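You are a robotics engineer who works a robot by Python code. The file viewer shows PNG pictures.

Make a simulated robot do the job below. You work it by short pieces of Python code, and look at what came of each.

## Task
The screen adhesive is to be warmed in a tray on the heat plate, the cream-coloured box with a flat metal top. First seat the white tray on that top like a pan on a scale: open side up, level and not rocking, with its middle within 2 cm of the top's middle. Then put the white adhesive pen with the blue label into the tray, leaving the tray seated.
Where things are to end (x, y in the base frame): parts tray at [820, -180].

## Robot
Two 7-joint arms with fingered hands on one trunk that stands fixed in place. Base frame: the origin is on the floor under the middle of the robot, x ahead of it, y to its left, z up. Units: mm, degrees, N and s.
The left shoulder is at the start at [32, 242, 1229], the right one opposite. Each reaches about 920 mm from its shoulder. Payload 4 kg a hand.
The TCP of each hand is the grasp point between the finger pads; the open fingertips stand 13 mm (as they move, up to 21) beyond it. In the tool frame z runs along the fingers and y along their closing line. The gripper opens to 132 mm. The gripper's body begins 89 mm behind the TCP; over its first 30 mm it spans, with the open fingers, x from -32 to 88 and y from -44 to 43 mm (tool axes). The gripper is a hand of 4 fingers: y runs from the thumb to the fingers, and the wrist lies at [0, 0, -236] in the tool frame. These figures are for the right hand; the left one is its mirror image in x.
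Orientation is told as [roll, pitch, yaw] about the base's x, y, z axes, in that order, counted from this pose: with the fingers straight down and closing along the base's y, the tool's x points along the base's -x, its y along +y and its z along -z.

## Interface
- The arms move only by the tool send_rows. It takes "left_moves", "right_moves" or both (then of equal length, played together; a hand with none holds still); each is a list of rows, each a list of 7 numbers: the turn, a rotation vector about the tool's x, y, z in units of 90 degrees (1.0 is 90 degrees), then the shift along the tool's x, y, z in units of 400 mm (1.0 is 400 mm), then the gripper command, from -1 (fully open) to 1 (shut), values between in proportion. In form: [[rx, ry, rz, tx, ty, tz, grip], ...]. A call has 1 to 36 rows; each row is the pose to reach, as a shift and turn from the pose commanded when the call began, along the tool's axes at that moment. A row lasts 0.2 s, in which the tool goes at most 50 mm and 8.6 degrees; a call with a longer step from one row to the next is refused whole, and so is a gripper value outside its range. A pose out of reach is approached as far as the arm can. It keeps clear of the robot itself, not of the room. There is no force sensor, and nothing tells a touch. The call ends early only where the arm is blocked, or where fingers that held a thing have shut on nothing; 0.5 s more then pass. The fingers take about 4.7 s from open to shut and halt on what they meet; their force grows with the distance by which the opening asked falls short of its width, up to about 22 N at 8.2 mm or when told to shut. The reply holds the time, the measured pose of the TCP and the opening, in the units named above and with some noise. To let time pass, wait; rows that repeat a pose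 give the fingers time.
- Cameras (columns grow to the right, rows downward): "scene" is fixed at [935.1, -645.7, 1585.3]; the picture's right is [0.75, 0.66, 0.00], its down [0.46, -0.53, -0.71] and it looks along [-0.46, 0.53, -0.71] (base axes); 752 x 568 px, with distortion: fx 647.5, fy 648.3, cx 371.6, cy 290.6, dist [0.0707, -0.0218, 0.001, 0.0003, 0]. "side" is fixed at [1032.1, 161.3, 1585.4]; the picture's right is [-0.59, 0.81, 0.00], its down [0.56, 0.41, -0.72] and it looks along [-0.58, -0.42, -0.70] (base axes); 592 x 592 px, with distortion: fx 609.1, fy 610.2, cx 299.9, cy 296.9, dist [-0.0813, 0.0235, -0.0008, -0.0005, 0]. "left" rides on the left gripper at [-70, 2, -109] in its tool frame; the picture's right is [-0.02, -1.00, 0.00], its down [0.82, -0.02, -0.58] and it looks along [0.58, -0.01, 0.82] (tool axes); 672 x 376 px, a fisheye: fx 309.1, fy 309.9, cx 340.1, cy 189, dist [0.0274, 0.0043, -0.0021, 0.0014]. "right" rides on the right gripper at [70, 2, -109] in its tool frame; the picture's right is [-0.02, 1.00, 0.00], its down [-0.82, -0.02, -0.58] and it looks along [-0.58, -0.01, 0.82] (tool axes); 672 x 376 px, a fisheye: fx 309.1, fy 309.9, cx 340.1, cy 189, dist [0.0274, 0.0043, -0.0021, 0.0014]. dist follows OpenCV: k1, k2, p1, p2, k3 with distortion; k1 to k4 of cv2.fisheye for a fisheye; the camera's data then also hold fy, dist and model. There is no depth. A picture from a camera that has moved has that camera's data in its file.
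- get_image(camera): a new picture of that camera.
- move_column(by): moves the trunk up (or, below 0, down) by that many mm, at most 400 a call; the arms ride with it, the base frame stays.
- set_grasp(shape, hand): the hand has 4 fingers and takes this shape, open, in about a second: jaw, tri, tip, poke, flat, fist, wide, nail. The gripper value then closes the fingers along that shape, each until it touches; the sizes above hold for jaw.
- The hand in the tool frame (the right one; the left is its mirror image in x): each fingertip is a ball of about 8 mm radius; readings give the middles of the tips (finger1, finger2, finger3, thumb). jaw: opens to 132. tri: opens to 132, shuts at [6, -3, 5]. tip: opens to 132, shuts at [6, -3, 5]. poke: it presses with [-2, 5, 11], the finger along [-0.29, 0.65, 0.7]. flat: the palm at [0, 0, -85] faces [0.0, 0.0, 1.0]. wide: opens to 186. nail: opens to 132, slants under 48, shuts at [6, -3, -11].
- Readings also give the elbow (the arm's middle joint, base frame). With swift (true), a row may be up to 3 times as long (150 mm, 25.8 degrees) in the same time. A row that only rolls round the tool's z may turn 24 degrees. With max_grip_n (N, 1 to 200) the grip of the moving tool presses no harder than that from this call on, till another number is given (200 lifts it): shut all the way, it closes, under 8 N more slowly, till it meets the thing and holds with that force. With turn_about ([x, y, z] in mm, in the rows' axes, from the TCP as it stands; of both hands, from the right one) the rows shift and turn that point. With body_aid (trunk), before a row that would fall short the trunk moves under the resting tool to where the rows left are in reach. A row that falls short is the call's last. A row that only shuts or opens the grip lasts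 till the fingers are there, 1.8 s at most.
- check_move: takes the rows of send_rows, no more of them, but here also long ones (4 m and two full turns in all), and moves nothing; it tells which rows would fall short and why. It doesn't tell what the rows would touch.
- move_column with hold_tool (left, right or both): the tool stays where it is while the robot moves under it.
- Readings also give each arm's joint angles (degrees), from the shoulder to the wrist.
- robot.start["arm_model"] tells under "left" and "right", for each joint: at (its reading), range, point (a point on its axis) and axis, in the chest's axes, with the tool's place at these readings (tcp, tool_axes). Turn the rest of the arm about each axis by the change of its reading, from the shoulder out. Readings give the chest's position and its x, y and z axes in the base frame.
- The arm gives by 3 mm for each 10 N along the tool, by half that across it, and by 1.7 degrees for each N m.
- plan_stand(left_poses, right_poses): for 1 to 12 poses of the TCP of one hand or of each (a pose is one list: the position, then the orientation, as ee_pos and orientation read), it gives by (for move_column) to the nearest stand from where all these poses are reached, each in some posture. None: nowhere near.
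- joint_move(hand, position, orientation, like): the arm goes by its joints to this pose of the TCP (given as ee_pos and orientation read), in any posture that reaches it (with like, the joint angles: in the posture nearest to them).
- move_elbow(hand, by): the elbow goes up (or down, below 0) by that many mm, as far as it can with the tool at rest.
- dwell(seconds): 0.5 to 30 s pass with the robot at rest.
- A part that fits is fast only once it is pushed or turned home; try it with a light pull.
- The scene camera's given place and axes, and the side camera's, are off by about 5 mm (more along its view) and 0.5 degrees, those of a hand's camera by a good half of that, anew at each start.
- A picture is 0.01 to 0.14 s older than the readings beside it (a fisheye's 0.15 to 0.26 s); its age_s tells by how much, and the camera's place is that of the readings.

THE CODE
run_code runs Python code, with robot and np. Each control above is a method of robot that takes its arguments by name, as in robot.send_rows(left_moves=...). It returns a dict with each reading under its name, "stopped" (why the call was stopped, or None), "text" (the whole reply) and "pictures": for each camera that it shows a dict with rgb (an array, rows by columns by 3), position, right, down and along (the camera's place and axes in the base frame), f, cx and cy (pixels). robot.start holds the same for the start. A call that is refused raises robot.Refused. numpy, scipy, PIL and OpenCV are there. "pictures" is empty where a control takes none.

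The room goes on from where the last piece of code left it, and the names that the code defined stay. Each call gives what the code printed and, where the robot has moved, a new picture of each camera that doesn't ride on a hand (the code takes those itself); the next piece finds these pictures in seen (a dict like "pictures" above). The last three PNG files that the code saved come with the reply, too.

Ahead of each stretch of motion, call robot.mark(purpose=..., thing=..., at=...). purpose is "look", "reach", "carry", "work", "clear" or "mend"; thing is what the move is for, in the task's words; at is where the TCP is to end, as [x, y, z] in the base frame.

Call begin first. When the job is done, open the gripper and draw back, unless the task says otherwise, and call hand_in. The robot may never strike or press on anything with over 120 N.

Request:
begin()

```text
The code runs in /workdir/runs/start0.
clock: 0.0
left_ee_pos: [538.2, 83.0, 1099.9]
left_orientation: [0.1, 0.0, 0.0]
left_opening: 132.0
left_shape: jaw
left_fingertips: [[-18.2, 73.7, 5.0], [18.1, 73.7, 4.8], [17.7, -73.7, 5.1], [-18.0, -74.5, 5.0]]
left_joint angles: [96.4, 23.0, -77.9, 85.8, -87.4, 103.8, -26.5]
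left_elbow: [371.3, 350.6, 1256.9]
right_ee_pos: [476.2, -471.4, 1161.6]
right_orientation: [-0.1, 0.1, -0.2]
right_opening: 132.0
right_shape: jaw
right_fingertips: [[17.2, 74.0, 4.7], [-17.8, 73.1, 5.2], [-17.4, -73.3, 4.5], [18.7, -74.2, 5.6]]
right_joint angles: [99.5, 67.3, -71.1, 89.3, -87.4, 115.2, 113.1]
right_elbow: [194.2, -559.5, 1257.1]
trunk travel left (down, up): [-455.0, 300.0]
chest position: [11.7, -0.6, 1227.1]
chest axes: [[0.9989, -0.0002, -0.0459], [0.0002, 1.0, 0.0], [0.0459, -0.0001, 0.9989]]
at 0 s; pictures: scene, side
```

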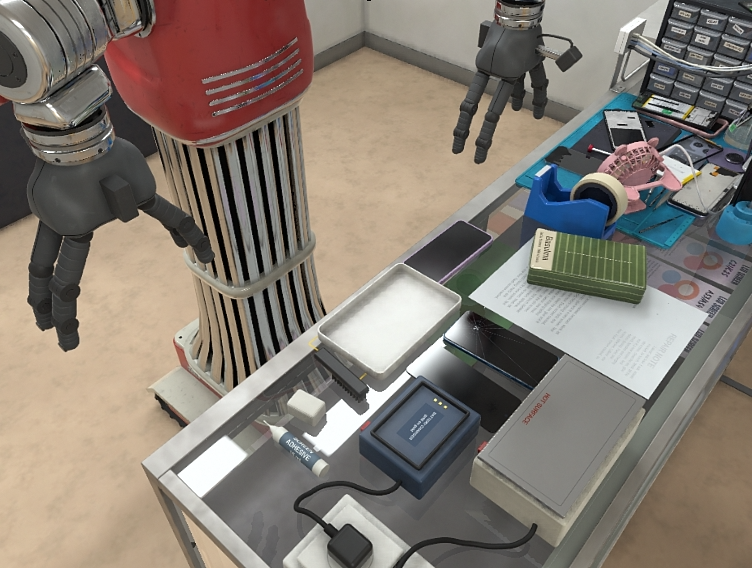

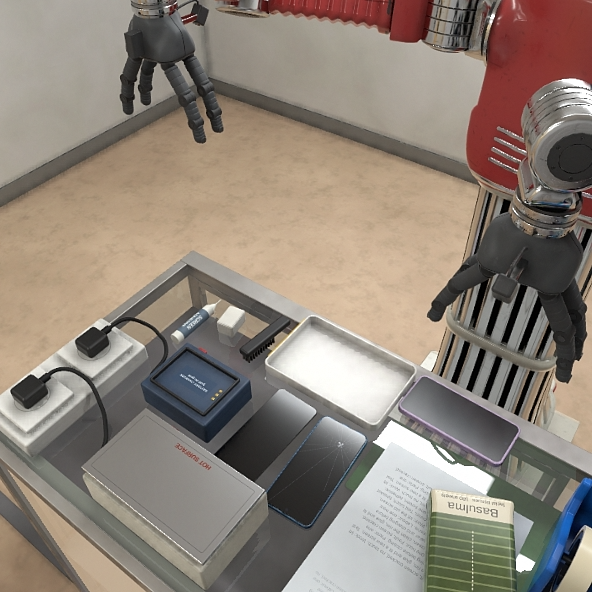

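```python
import cv2, json
from PIL import Image
print(robot.start.keys())
P0=robot.start['pictures']
for k,v in P0.items(): print(k,{a:b for a,b in v.items() if a!='rgb'})
def crop(p,x0,y0,x1,y1,s,name,grid=True):
    im=cv2.resize(p['rgb'][y0:y1,x0:x1],None,fx=s,fy=s,interpolation=cv2.INTER_CUBIC).copy()
    if grid:
        for x in range((x0//20+1)*20,x1,20):
            X=int((x-x0+0.5)*s); cv2.line(im,(X,0),(X,8),(255,255,0),1); cv2.putText(im,str(x),(X-12,20),0,0.4,(255,255,0),1)
        for y in range((y0//20+1)*20,y1,20):
            Y=int((y-y0+0.5)*s); cv2.line(im,(0,Y),(8,Y),(255,255,0),1); cv2.putText(im,str(y),(10,Y+4),0,0.4,(255,255,0),1)
    Image.fromarray(im).save(name)
crop(P0['scene'],250,240,490,490,4,'a.png')
crop(P0['side'],150,280,430,450,4,'b.png')
print(robot.start['arm_model'])
```

```text
dict_keys(['stopped', 'text', 'clock', 'left_ee_pos', 'left_orientation', 'left_opening', 'left_shape', 'left_fingertips', 'left_joint angles', 'left_elbow', 'right_ee_pos', 'right_orientation', 'right_opening', 'right_shape', 'right_fingertips', 'right_joint angles', 'right_elbow', 'trunk travel left (down, up)', 'chest position', 'chest axes', 'pictures', 'arm_model'])
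scene {'position': array([ 935.1, -645.7, 1585.3]), 'right': array([0.7546, 0.6562, 0.    ]), 'down': array([ 0.4645, -0.5341, -0.7064]), 'along': array([-0.4635,  0.533 , -0.7079]), 'f': 647.5, 'cx': 371.6, 'cy': 290.6, 'fy': 648.3, 'dist': array([ 0.0707, -0.0218,  0.001 ,  0.0003,  0.    ]), 'model': 'radial', 'age_s': 0.097}
right {'position': array([ 408.3, -469.3, 1269.6]), 'right': array([ 0.0262,  0.9997, -0.002 ]), 'down': array([ 0.8172, -0.0203,  0.576 ]), 'along': array([ 0.5757, -0.0168, -0.8174]), 'f': 309.1, 'cx': 340.1, 'cy': 189.0, 'fy': 309.9, 'dist': array([ 0.0274,  0.0043, -0.0021,  0.0014]), 'model': 'fisheye', 'age_s': 0.21}
left {'position': array([ 607.1,   86. , 1207.4]), 'right': array([ 0.0245, -0.9997,  0.0018]), 'down': array([-0.8154, -0.019 ,  0.5785]), 'along': array([-0.5784, -0.0157, -0.8156]), 'f': 309.1, 'cx': 340.1, 'cy': 189.0, 'fy': 309.9, 'dist': array([ 0.0274,  0.0043, -0.0021,  0.0014]), 'model': 'fisheye', 'age_s': 0.22}
side {'position': array([1032.1,  161.3, 1585.4]), 'right': array([-0.5895,  0.8078,  0.    ]), 'down': array([ 0.5638,  0.4115, -0.7161]), 'along': array([-0.5785, -0.4221, -0.698 ]), 'f': 609.1, 'cx': 299.9, 'cy': 296.9, 'fy': 610.2, 'dist': array([-0.0813,  0.0235, -0.0008, -0.0005,  0.    ]), 'model': 'radial', 'age_s': 0.041}
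{'left': {'at': [96.4, 23.03, -77.87, 85.84, -87.39, 103.83, -26.51], 'range': [[-66.0, 170.0], [-23.0, 147.0], [-147.0, 147.0], [2.0, 144.0], [-164.0, 164.0], [-115.0, 115.0], [-172.0, 172.0]], 'point': [[18.8, 170.5, 1.5], [18.8, 242.4, 1.5], [115.8, 283.9, 12.4], [353.2, 353.0, 45.8], [424.6, 276.3, 75.4], [518.2, 83.4, 132.8], [520.7, 83.4, 77.9]], 'axis': [[0.0, -1.0, 0.0], [-0.1124, 0.0, 0.9937], [-0.9145, -0.3912, -0.1034], [0.1916, -0.1935, -0.9622], [-0.4219, 0.869, -0.2587], [0.894, 0.4462, 0.0409], [-0.0458, 0.0001, 0.999]], 'slides': [False, False, False, False, False, False, False], 'tcp': [529.0, 83.4, -103.3], 'tool_axes': [[-0.999, 0.0002, -0.0458], [0.0002, 1.0, -0.0001], [0.0458, -0.0001, -0.999]]}, 'right': {'at': [99.45, 67.31, -71.13, 89.32, -87.38, 115.22, 113.09], 'range': [[-66.0, 170.0], [-23.0, 147.0], [-147.0, 147.0], [2.0, 144.0], [-164.0, 164.0], [-115.0, 115.0], [-172.0, 172.0]], 'point': [[18.8, -170.4, 1.5], [18.8, -242.3, 1.5], [59.2, -340.2, 8.2], [178.2, -557.3, 38.3], [274.5, -548.9, 88.5], [454.7, -470.3, 191.5], [457.2, -470.3, 136.5]], 'axis': [[0.0, -1.0, 0.0], [0.1651, 0.0, -0.9863], [0.3804, -0.9226, 0.0637], [-0.4505, -0.1247, 0.884], [0.8121, 0.3541, 0.4638], [-0.3911, 0.9202, -0.0178], [0.0457, 0.0002, -0.999]], 'slides': [False, False, False, False, False, False, False], 'tcp': [465.5, -470.3, -44.6], 'tool_axes': [[-0.999, 0.0007, -0.0457], [0.0007, 1.0, 0.0002], [0.0457, 0.0002, -0.999]]}}
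at 0 s; pictures: a.png, b.png
```

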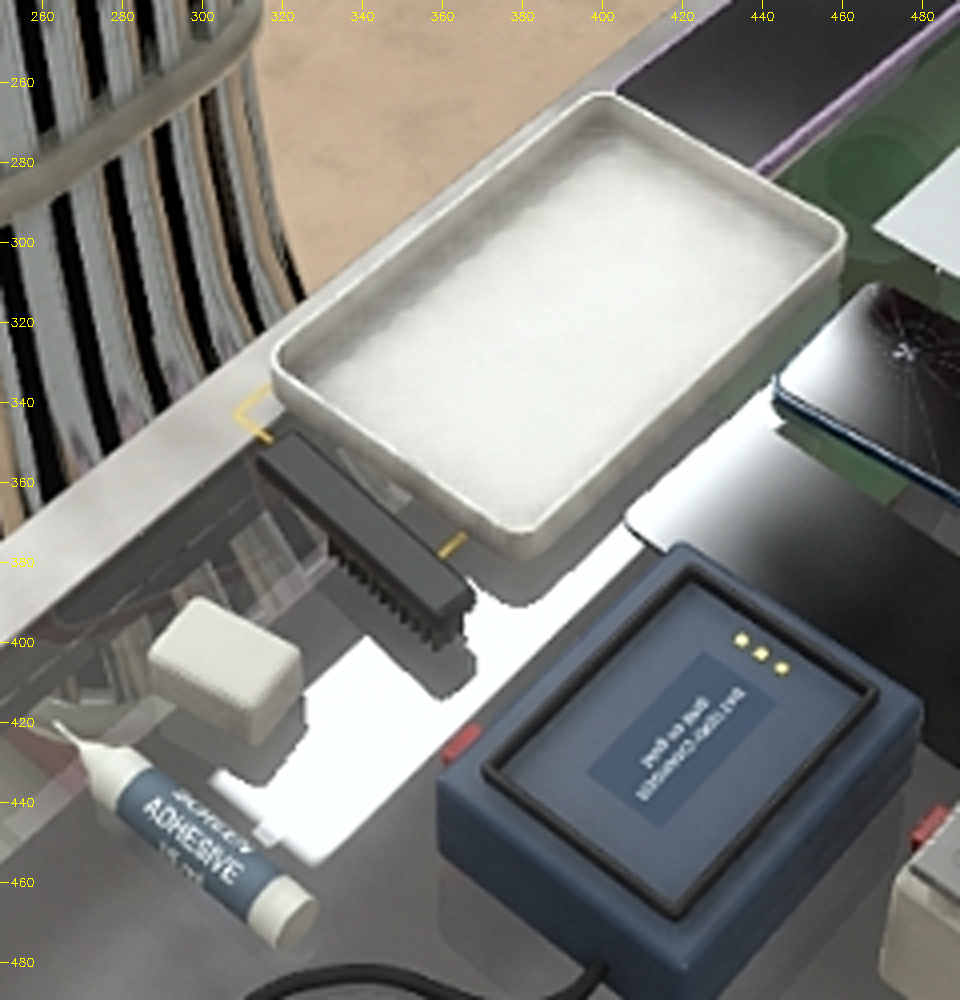

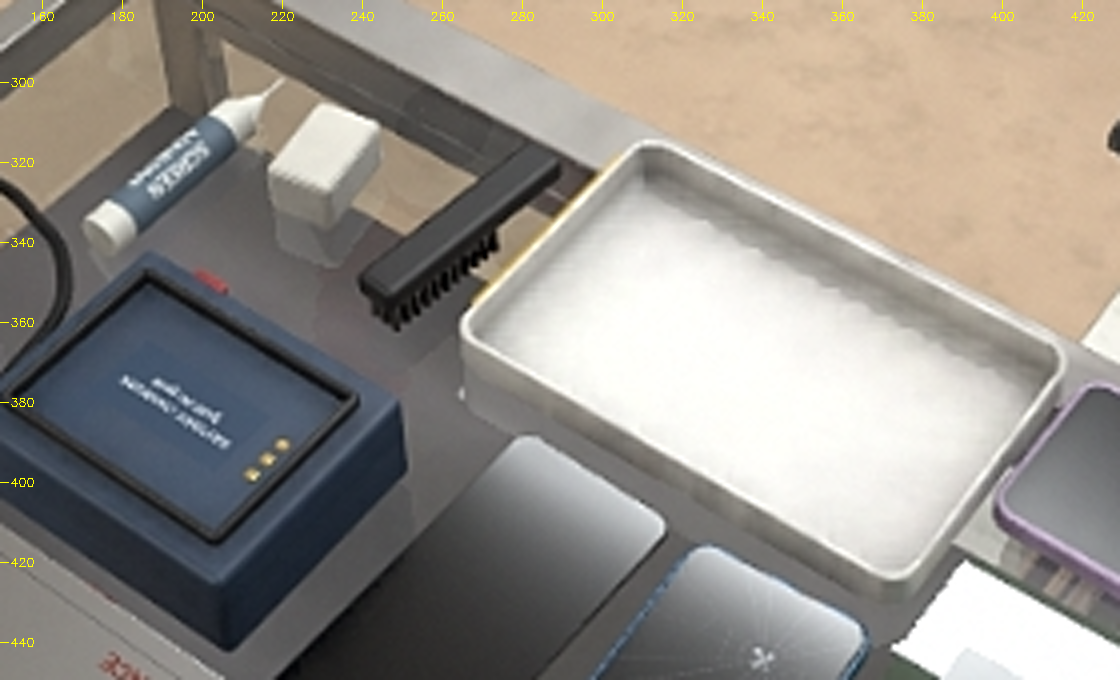

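```python
crop(P0['scene'],450,335,670,560,4,'a.png')
crop(P0['side'],65,395,285,592,4,'b.png')
im=np.vstack([P0['right']['rgb'],P0['left']['rgb']])
Image.fromarray(cv2.resize(im,None,fx=1.6,fy=1.6,interpolation=cv2.INTER_CUBIC)).save('c.png')
```

```text
at 0 s; pictures: a.png, b.png, c.png
```

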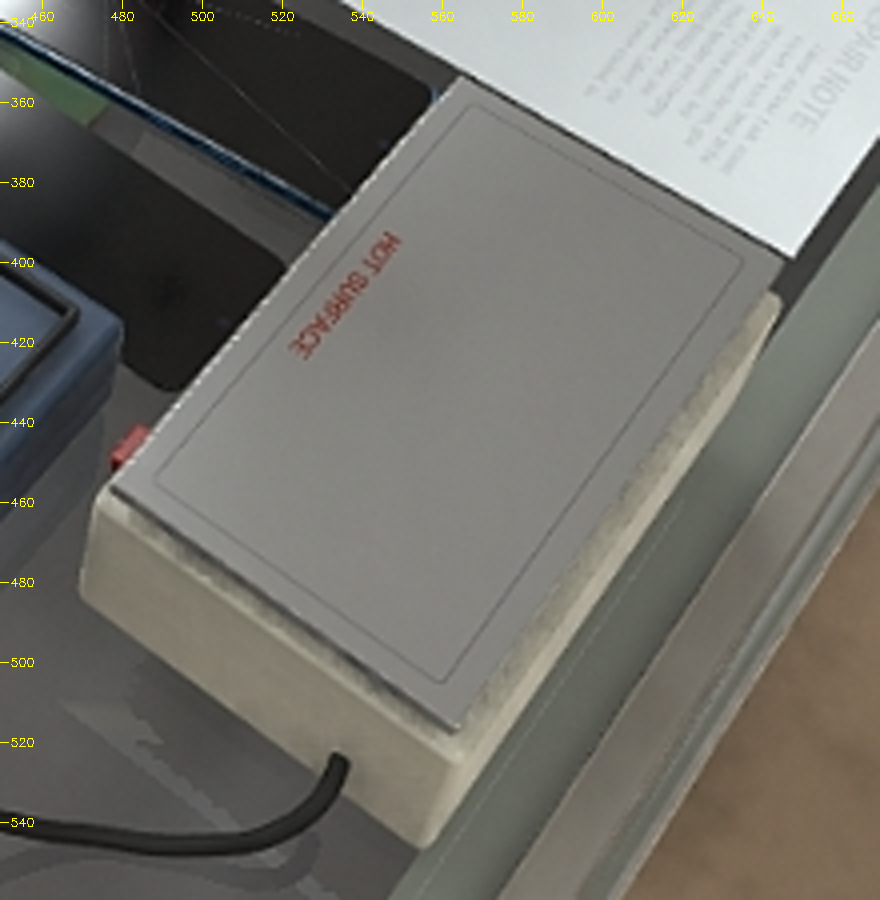

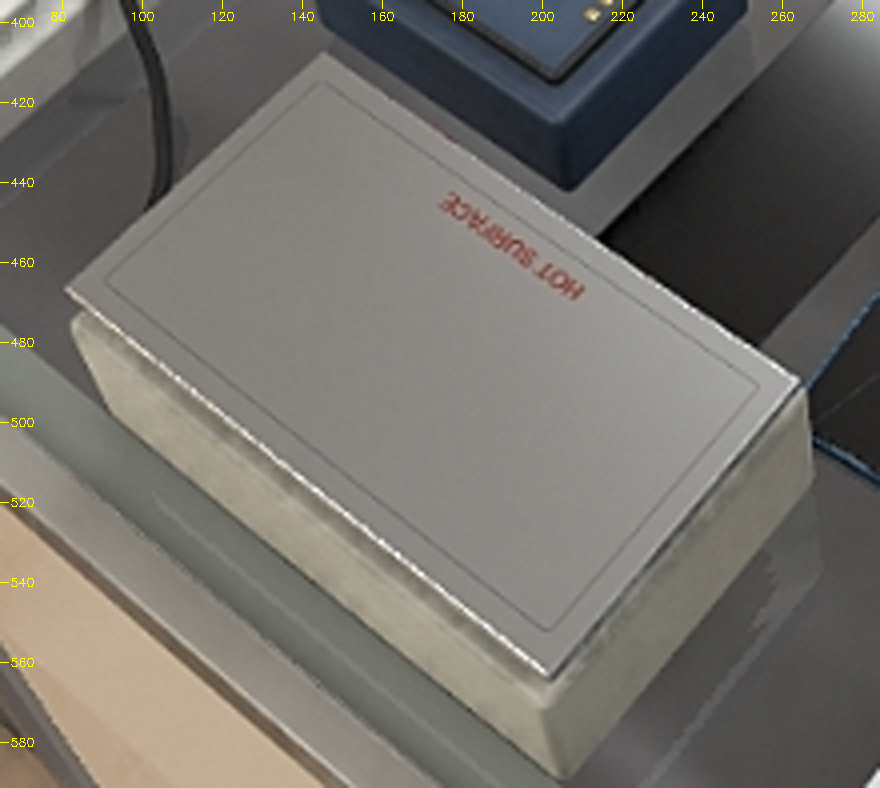

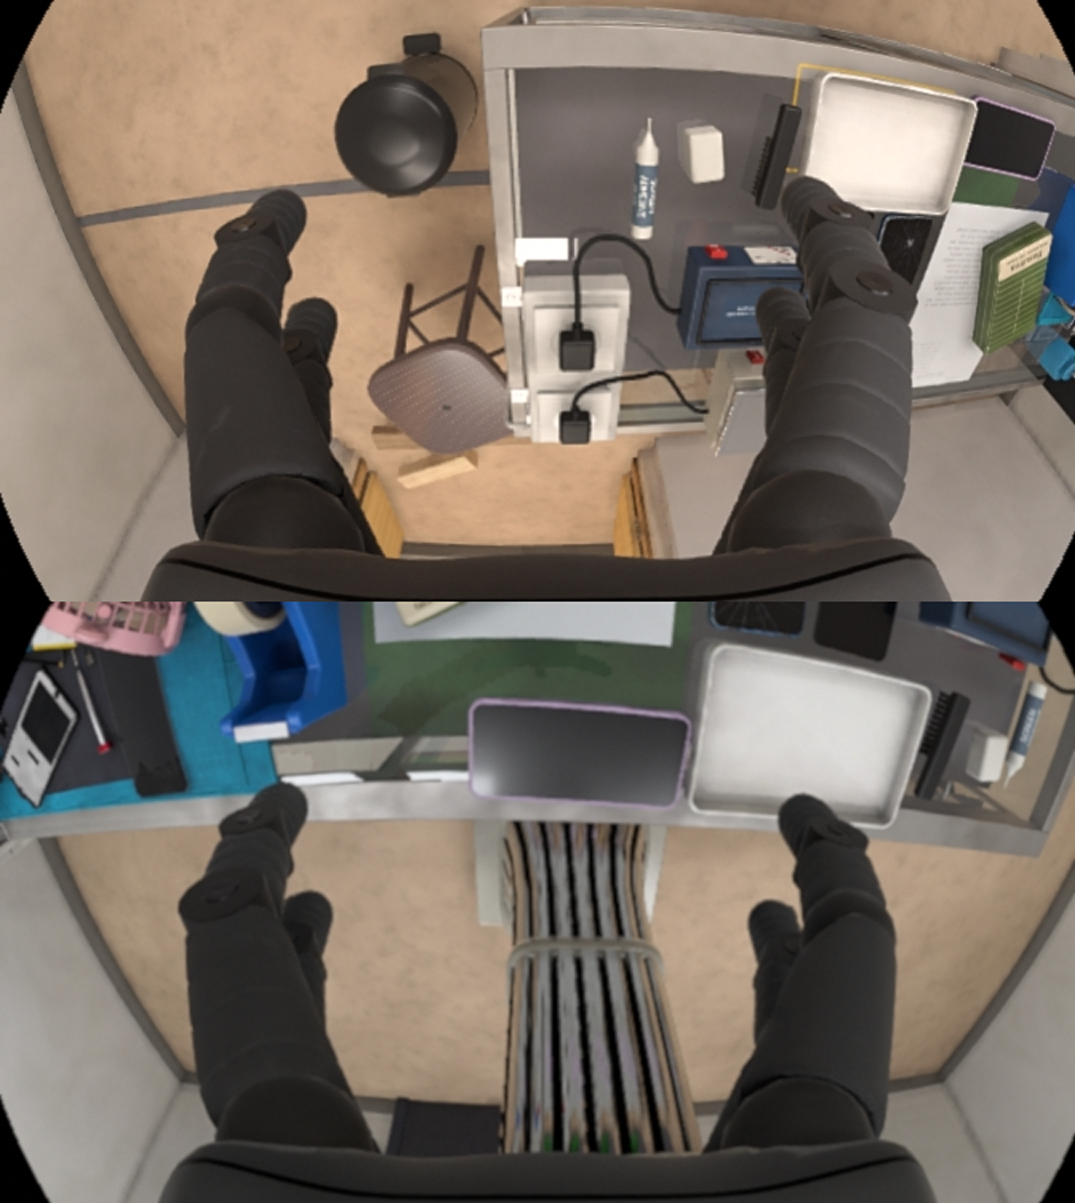

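```python
from scipy.spatial.transform import Rotation as Rot
from scipy.optimize import least_squares
def KK(p): return np.array([[p['f'],0,p['cx']],[0,p['fy'],p['cy']],[0,0,1.]])
def RR(p): return np.array([p['right'],p['down'],p['along']])
def ray(p,uv):
    a=np.array(uv,float).reshape(1,1,2)
    if p['model']=='fisheye': n=cv2.fisheye.undistortPoints(a,KK(p),np.array(p['dist'],float))
    else: n=cv2.undistortPoints(a,KK(p),np.array(p['dist'],float))
    d=RR(p).T@np.array([*n.ravel(),1.]); return np.array(p['position'],float),d/np.linalg.norm(d)
def proj(p,X):
    X=np.atleast_2d(np.array(X,float)); c=(X-p['position'])@RR(p).T
    if p['model']=='fisheye': u,_=cv2.fisheye.projectPoints(c.reshape(-1,1,3),np.zeros(3),np.zeros(3),KK(p),np.array(p['dist'],float))
    else: u,_=cv2.projectPoints(c,np.zeros(3),np.zeros(3),KK(p),np.array(p['dist'],float))
    return u.reshape(-1,2)
def tri(*obs):
    A=np.zeros((3,3));b=np.zeros(3);rs=[]
    for p,uv in obs:
        o,d=ray(p,uv);M=np.eye(3)-np.outer(d,d);A+=M;b+=M@o;rs.append((o,M))
    X=np.linalg.solve(A,b);return X.round(1),[round(float(np.linalg.norm(M@(X-o))),1) for o,M in rs]
def onz(p,uv,z):
    o,d=ray(p,uv);return (o+d*(z-o[2])/d[2]).round(1)
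def c(x0,y0,s): return lambda x,y:(x0+x/s-0.5,y0+y/s-0.5)
S,D,Rr,L=P0['scene'],P0['side'],P0['right'],P0['left']
a=c(450,335,4);b=c(65,395,4)
pl=[(a(109,486),b(325,52)),(a(463,75),b(800,381)),(a(792,259),b(551,675)),(a(457,728),b(66,290))]
pc=[]
for u,v in pl:
    X,e=tri((S,u),(D,v));pc.append(X);print('plate',X,e)
print(np.mean(pc,0))
pin=[(a(155,479),b(326,80)),(a(476,104),b(760,385)),(a(745,261),b(546,632)),(a(442,684),b(105,283))]
for u,v in pin: print('inner',tri((S,u),(D,v)))
a=c(250,240,4);b=c(150,280,4);r=c(0,0,1.6);l=c(0,-376,1.6)
print('pen tip',tri((S,a(52,720)),(D,b(284,78))),tri((S,a(52,720)),(D,b(284,78)),(Rr,r(650,118))))
print('pen end',tri((S,a(297,924)),(D,b(103,238))))
for n,u,v in [('t1',a(273,360),b(645,142)),('t2',a(601,93),b(1062,355)),('t3',a(845,235),b(890,581)),('t4',a(518,533),b(463,326))]:
    print(n,tri((S,u),(D,v)))
print('crack',tri((S,a(905,351)),(D,b(762,657))))
print('dots',tri((S,a(742,639)),(D,b(283,444))),tri((S,a(782,668)),(D,b(252,475))))
print('table corner',tri((S,(142,463)),(D,(192,250)),(Rr,r(483,29))))
```

```text
plate [ 772.6 -275.2  931.4] [2.7, 2.7]
plate [773.2 -77.1 932.5] [2.1, 2.1]
plate [881.7 -76.6 933.5] [1.7, 1.7]
plate [ 881.2 -274.1  932. ] [3.4, 3.4]
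[ 827.175 -175.75   932.35 ]
inner (array([ 781.2, -265.7,  933.2]), [2.4, 2.4])
inner (array([781.9, -85.4, 933.2]), [1.6, 1.6])
inner (array([872.5, -85.9, 932.5]), [2.7, 2.7])
inner (array([ 872.5, -266.2,  932.4]), [3.5, 3.5])
pen tip (array([ 517.1, -378.1,  868.3]), [2.9, 2.9]) (array([ 511.9, -381.1,  861.8]), [5.9, 3.9, 4.7])
pen end (array([ 626.6, -377.5,  866.2]), [2.7, 2.7])
t1 (array([ 468.8, -226.9,  880.2]), [1.7, 1.7])
t2 (array([467.2, -37.7, 879.6]), [1.3, 1.3])
t3 (array([588. , -38.1, 878.5]), [2.3, 2.3])
t4 (array([ 586.1, -227.3,  878.6]), [1.9, 1.9])
crack (array([632.6, -61. , 865.5]), [1.8, 1.8])
dots (array([ 681.2, -229.3,  906.6]), [2.6, 2.6]) (array([ 697.1, -229.5,  906. ]), [2.7, 2.7])
table corner (array([ 437.9, -517.5,  852.6]), [5.6, 4.9, 5.4])
at 0 s; pictures: none, as the robot has not moved
```

```python
crop(Rr,370,20,670,290,4,'a.png')
crop(L,270,0,672,170,3,'b.png')
def over(p,pts,x0,y0,x1,y1,s,name,col=(255,0,0)):
    im=cv2.resize(p['rgb'][y0:y1,x0:x1],None,fx=s,fy=s,interpolation=cv2.INTER_CUBIC).copy()
    for u in proj(p,pts):
        cv2.circle(im,(int((u[0]-x0+.5)*s),int((u[1]-y0+.5)*s)),2,col,-1)
    if name: Image.fromarray(im).save(name)
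    return im
R0=np.diag([-1.,1,-1])
def Rtool(o): return Rot.from_euler('xyz',o,degrees=True).as_matrix()@R0
def tips(st,h): return np.array(st[h+'_ee_pos'])+np.array(st[h+'_fingertips'])@Rtool(st[h+'_orientation']).T
st=robot.start
T=np.vstack([tips(st,'left'),tips(st,'right')])
i1=over(S,T,10,220,230,370,3,None);i2=over(S,T,400,50,620,200,3,None)
i3=over(D,T,60,30,280,180,3,None);i4=over(D,T,372,260,592,410,3,None)
Image.fromarray(np.vstack([np.hstack([i1,i2]),np.hstack([i3,i4])])).save('c.png')
```

```text
at 0 s; pictures: a.png, b.png, c.png
```

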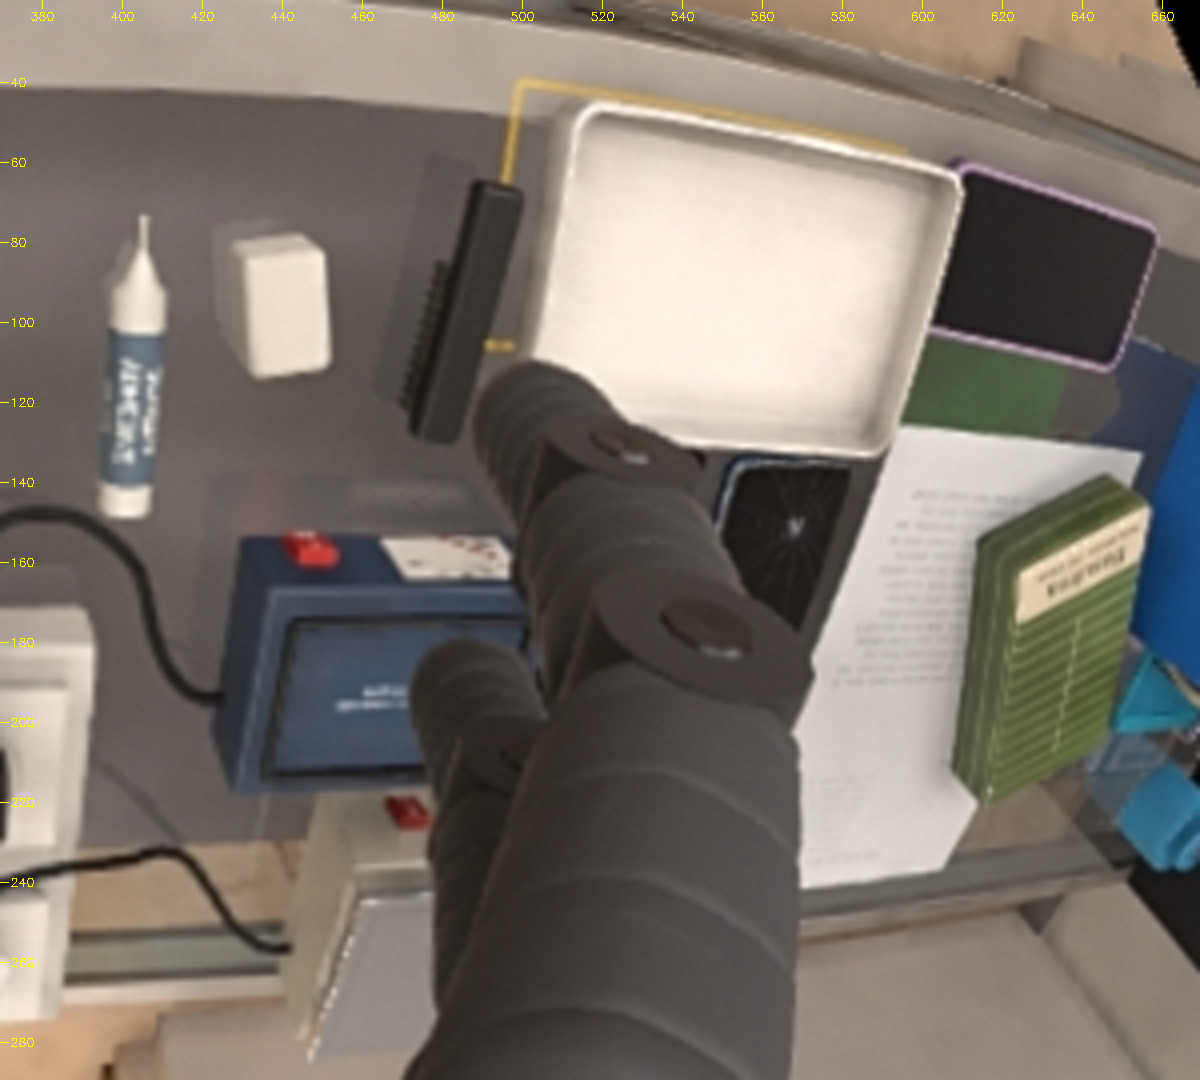

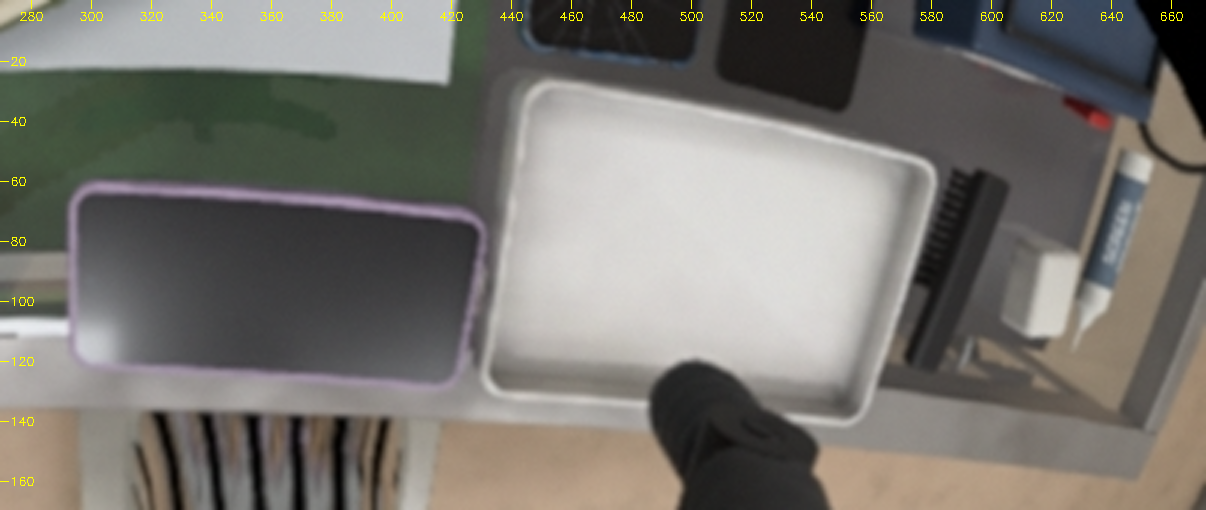

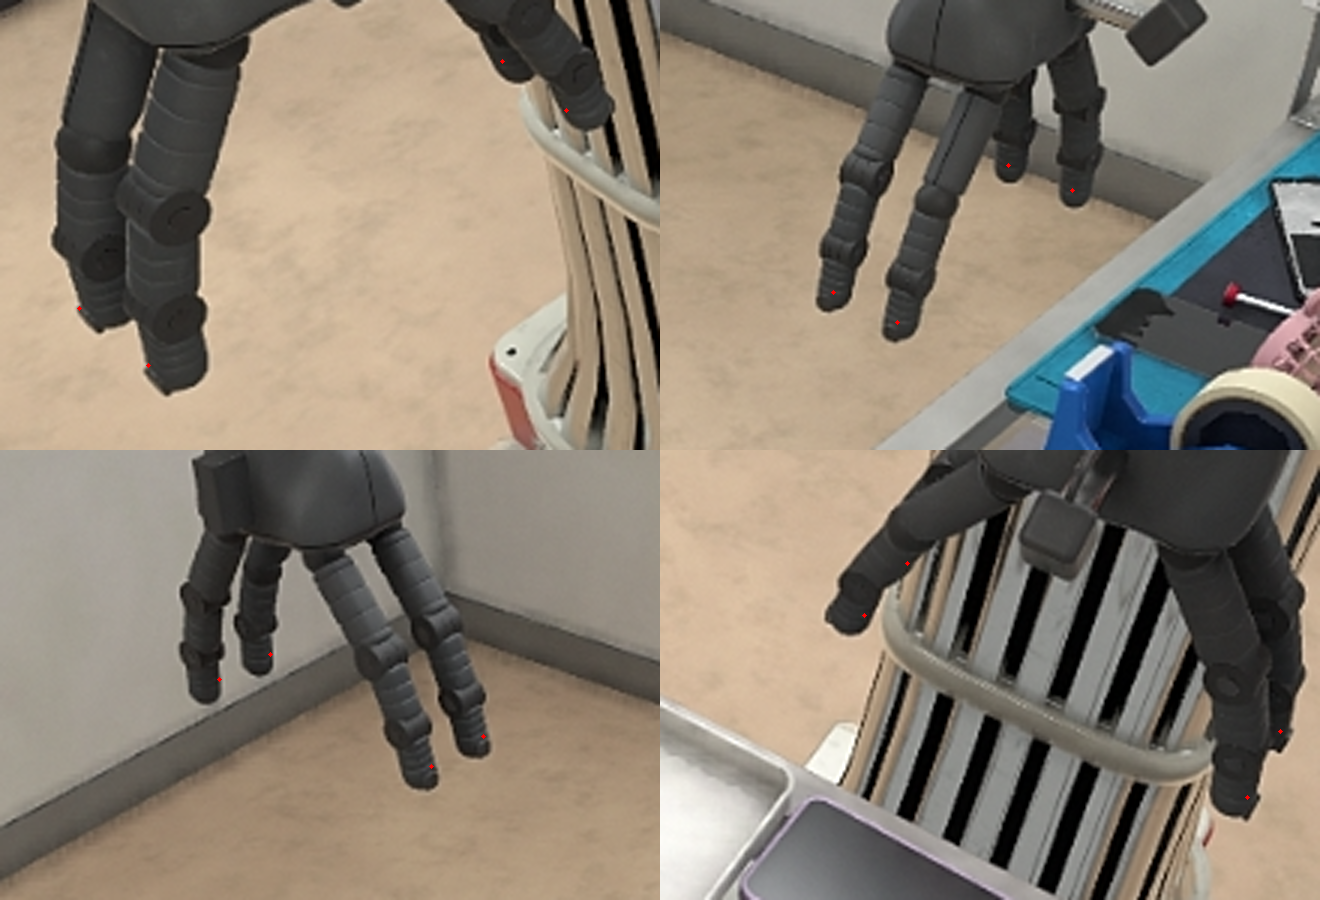

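```python
aS=c(250,240,4);bD=c(150,280,4);aP=c(450,335,4);bP=c(65,395,4);rr=c(370,20,4);ll=c(270,0,3)
ties={
 'p0':{'S':aP(109,486),'D':bP(325,52),'R':rr(362,897)},
 'p1':{'S':aP(463,75),'D':bP(800,381)},
 'p2':{'S':aP(792,259),'D':bP(551,675)},
 'p3':{'S':aP(457,728),'D':bP(66,290),'R':rr(311,1060)},
 'i0':{'S':aP(155,479),'D':bP(326,80)},'i1':{'S':aP(476,104),'D':bP(760,385)},'i2':{'S':aP(745,261),'D':bP(546,632)},'i3':{'S':aP(442,684),'D':bP(105,283)},
 'pentip':{'S':aS(52,720),'D':bD(284,78),'R':rr(144,215),'L':ll(1074,350)},
 'crack':{'S':aS(905,351),'D':bD(762,657),'R':rr(796,527)},
 'd1':{'S':aS(742,639),'D':bD(283,444)},'d3':{'S':aS(782,668),'D':bD(252,475)},
 'paper':{'S':aS(874,228),'D':bD(964,560),'L':ll(448,84)},
 'yel':{'S':aS(236,413),'R':rr(522,82)},
 'tcorner':{'S':(142,463),'D':(192,250),'R':r(483,29),'L':ll(1137,479)},
 't1':{'S':aS(275,360),'D':bD(645,144),'R':rr(586,110),'L':ll(858,417)},
 't2':{'S':aS(601,95),'D':bD(1060,355),'R':rr(957,180),'L':ll(488,386)},
 't3':{'S':aS(843,235),'D':bD(893,579),'R':rr(883,449),'L':ll(535,87)},
 't4':{'S':aS(518,531),'D':bD(465,326),'L':ll(930,167)},
}
k1=c(10,220,3);k2=c(400-220,50,3);k3=c(60,30-150,3);k4=c(372-220,260-150,3)
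known=[]
def near(p,u): return T[np.argmin(np.linalg.norm(proj(p,T)-np.array(u),axis=1))]
for cam,p,k,prs in [('S',S,k1,[((80,310),(102,307)),((148,366),(173,363)),((567,110),(586,105)),((502,61),(515,60))]),
 ('S',S,k2,[((833,292),(834,294)),((897,322),(900,323)),((1008,165),(1010,167)),((1072,190),(1074,191))]),
 ('D',D,k3,[((219,679),(205,686)),((270,654),(257,660)),((431,766),(419,772)),((484,736),(473,741))]),
 ('D',D,k4,[((864,615),(848,614)),((1247,797),(1234,795))])]:
    for u,v in prs: known.append((cam,near(p,k(*u)),k(*v)))
cams={'S':S,'D':D,'R':Rr,'L':L}
def adj(p,d):
    q=dict(p);M=RR(p);M2=Rot.from_rotvec(np.radians(d[3:])).as_matrix()@M
    q['position']=p['position']+M.T@d[:3];q['right'],q['down'],q['along']=M2;return q
names=list(ties)
def res(x):
    cs={k:adj(cams[k],x[6*i:6*i+6]) for i,k in enumerate(cams)};o=[]
    for i,k in enumerate(cams):
        s=1 if k in 'SD' else .55
        o+=list(x[6*i:6*i+6]/(s*np.array([4,4,7,.4,.4,.4])))
    X=x[24:].reshape(-1,3)
    for n,Y in zip(names,X):
        for k,u in ties[n].items(): o+=list((proj(cs[k],Y)[0]-u)/(1.0 if n[0]=='t' else .5))
    for k,Y,u in known: o+=list((proj(cs[k],Y)[0]-u)/1.5)
    o+=list((X[:8,2]-X[:8,2].mean())/.5)
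    return np.array(o)
x0=np.r_[np.zeros(24),np.concatenate([tri(*[(cams[k],u) for k,u in ties[n].items()])[0] for n in names])]
sol=least_squares(res,x0,loss='soft_l1')
print(sol.cost,len(sol.fun));dl={k:sol.x[6*i:6*i+6] for i,k in enumerate(cams)}
for k in dl: print(k,dl[k].round(2))
XX=dict(zip(names,sol.x[24:].reshape(-1,3)))
for n in names: print(n,XX[n].round(1))
S2,D2,R2,L2=[adj(cams[k],dl[k]) for k in 'SDRL']
print(np.mean([XX['p%d'%i] for i in range(4)],0),np.mean([XX['t%d'%i] for i in range(1,5)],0))
```

```text
55.6275449794567 166
S [ 1.93  0.54 -9.19  0.07  0.32 -0.11]
D [ 2.01  1.06 -2.16 -0.13 -0.24 -0.32]
R [ 1.55  1.48 -4.63  0.05 -0.13 -0.23]
L [ 3.52  1.36 -2.43  0.03 -0.1  -0.29]
p0 [ 770.1 -276.1  927.7]
p1 [771.3 -76.  928.3]
p2 [880.8 -76.  928.6]
p3 [ 880.  -275.4  928.3]
i0 [ 778.8 -266.5  928.4]
i1 [779.9 -84.4 928.5]
i2 [871.7 -85.5 928.4]
i3 [ 871.1 -267.4  928.4]
pentip [ 509.2 -380.6  860.9]
crack [628.4 -59.5 859.3]
d1 [ 677.2 -229.5  901.2]
d3 [ 693.3 -229.7  900.7]
paper [577.2  -8.4 855. ]
yel [ 454.5 -242.1  852.1]
tcorner [ 433.1 -518.4  849.3]
t1 [ 460.  -226.1  872.2]
t2 [459.9 -35.5 871.5]
t3 [581.6 -36.  872.2]
t4 [ 580.2 -226.3  871.7]
[ 825.54988443 -175.87917746  928.24147176] [ 520.40288186 -130.96491955  871.90941268]
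at 0 s; pictures: none, as the robot has not moved
```

```python
for h in ['right','left']:
  for yaw in [90,-90]:
    for nm,ps in [('pick',[[520,-131,868,0,0,yaw]]),('place',[[824,-177,945,0,0,yaw]]),('all',[[520,-131,868,0,0,yaw],[520,-131,980,0,0,yaw],[824,-177,945,0,0,yaw],[824,-177,990,0,0,yaw]])]:
        try:
            o=robot.plan_stand(**{h+'_poses':ps});print(h,yaw,nm,o['text'])
        except Exception as e: print(h,yaw,nm,e)
```

```text
right 90 pick by: 0.0
right 90 place by: None
right 90 all by: None
right -90 pick by: 0.0
right -90 place by: None
right -90 all by: None
left 90 pick by: -200.0
left 90 place by: None
left 90 all by: None
left -90 pick by: -200.0
left -90 place by: None
left -90 all by: None
at 0 s; pictures: scene, side
```

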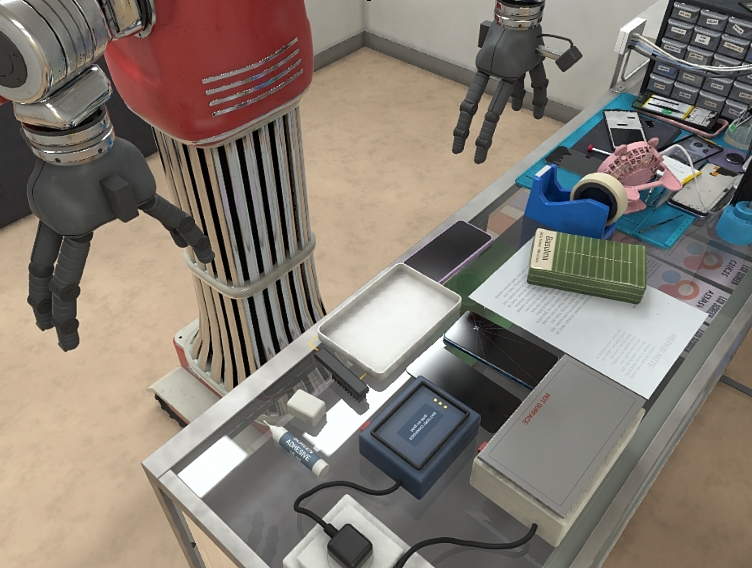

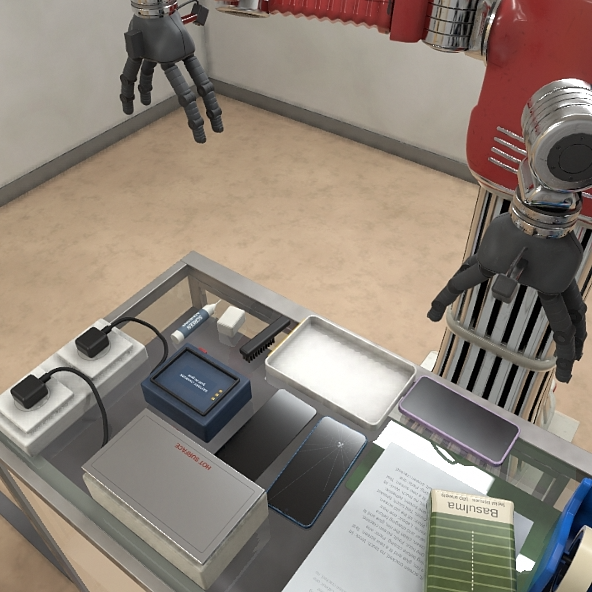

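```python
def ori(R): return Rot.from_matrix(R@R0.T).as_euler('xyz',degrees=True)
def Rz(a): return Rot.from_euler('z',a,degrees=True).as_matrix()
def Ry(a): return Rot.from_euler('y',a,degrees=True).as_matrix()
def Rx(a): return Rot.from_euler('x',a,degrees=True).as_matrix()
def stand(ps,h='right'):
    o=robot.plan_stand(**{h+'_poses':[[float(v) for v in [*p,*ori(R)]] for p,R in ps]});return o.get('by')
import time
t=time.time()
for tilt in [0,10,20,30,40,50]:
    R=Ry(-tilt)@Rz(90)@R0
    print(tilt,R[:,2].round(2),[(x,stand([([x,-177,945],R)])) for x in [700,730,760,790,825]])
print(time.time()-t)
```

```text
0 [ 0.  0. -1.] [(700, None), (730, None), (760, None), (790, None), (825, None)]
10 [ 0.17  0.   -0.98] [(700, -200.0), (730, -200.0), (760, None), (790, None), (825, None)]
20 [ 0.34  0.   -0.94] [(700, -200.0), (730, -200.0), (760, -200.0), (790, None), (825, None)]
30 [ 0.5   0.   -0.87] [(700, -100.0), (730, -200.0), (760, -200.0), (790, -200.0), (825, -300.0)]
40 [ 0.64  0.   -0.77] [(700, 0.0), (730, -100.0), (760, -200.0), (790, -200.0), (825, -200.0)]
50 [ 0.77  0.   -0.64] [(700, 0.0), (730, 0.0), (760, -100.0), (790, -200.0), (825, -300.0)]
3.834214210510254
at 0 s; pictures: scene, side
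```

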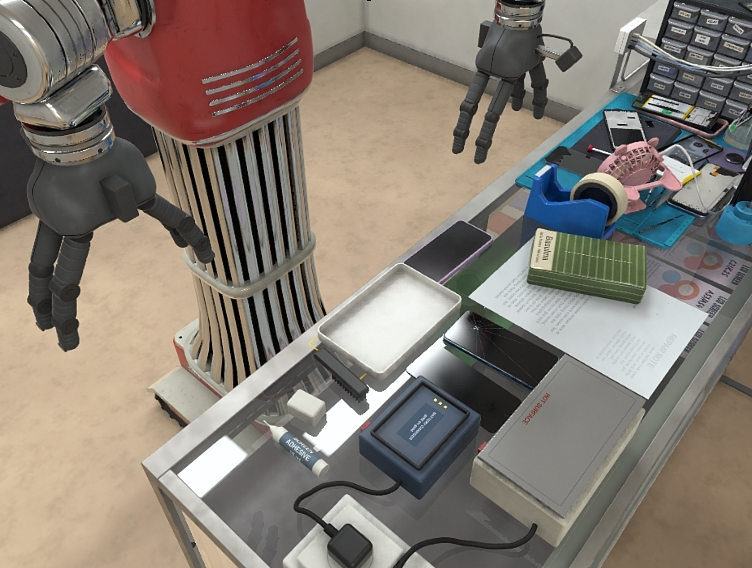

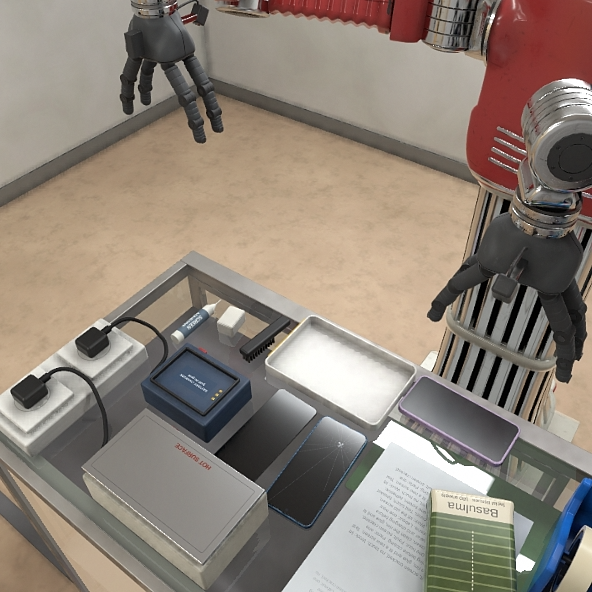

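```python
for tilt in [14,17,20,23,26]:
    print(tilt,[(yaw,x,stand([([x,-178,947],Ry(-tilt)@Rz(yaw)@R0),([x-10,-178,985],Ry(-tilt)@Rz(yaw)@R0),([455,-131,870],Ry(-tilt)@Rz(yaw)@R0)])) for yaw in (90,-90) for x in [758,775]])
Rg=Ry(-22)@Rz(90)@R0
rp=[[758,-178,947,*ori(Rg)],[455,-131,870,*ori(Rg)]]
for z in [1100,1050,1000,950]:
    print(z,robot.plan_stand(left_poses=[[538,83,z,0,0,0]]*2,right_poses=[[float(v) for v in p] for p in rp])['by'])
def rrect(cx,cy,w,l,r,z,yaw=0,n=6,m=10):
    pts=[]
    cs=[(w/2-r,l/2-r),(-w/2+r,l/2-r),(-w/2+r,-l/2+r),(w/2-r,-l/2+r)]
    for i,(a,b) in enumerate(cs):
        arc=[(a+r*np.cos(t),b+r*np.sin(t)) for t in np.linspace(i*np.pi/2,(i+1)*np.pi/2,n)]
        pts+=arc;a2,b2=cs[(i+1)%4];t=(i+1)*np.pi/2;e=np.array([a2+r*np.cos(t),b2+r*np.sin(t)])
        pts+=[tuple(np.array(arc[-1])*(1-s)+e*s) for s in np.linspace(0,1,m)[1:-1]]
    P=np.c_[np.array(pts),np.zeros(len(pts))]@Rz(yaw).T+[cx,cy,z];return P
M=np.vstack([rrect(520.4,-131,129,199,12,872,n=3),rrect(520.4,-131,129,199,12,852,n=3)])
over(S2,M,300,250,480,400,6,'a.png');over(D2,M,250,305,430,440,6,'b.png')
i1=over(R2,M,480,30,630,150,4,None);i2=over(L2,M,420,20,600,140,4,None)
Image.fromarray(np.hstack([i1,i2])).save('c.png')
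```

```text
14 [(90, 758, None), (90, 775, None), (-90, 758, None), (-90, 775, None)]
17 [(90, 758, -200.0), (90, 775, None), (-90, 758, -200.0), (-90, 775, None)]
20 [(90, 758, -200.0), (90, 775, -200.0), (-90, 758, -200.0), (-90, 775, -200.0)]
23 [(90, 758, -200.0), (90, 775, -200.0), (-90, 758, -200.0), (-90, 775, -200.0)]
26 [(90, 758, -200.0), (90, 775, -200.0), (-90, 758, -200.0), (-90, 775, -200.0)]
1100 0.0
1050 -100.0
1000 -200.0
950 -200.0
at 0 s; pictures: scene, side, a.png, b.png, c.png
```

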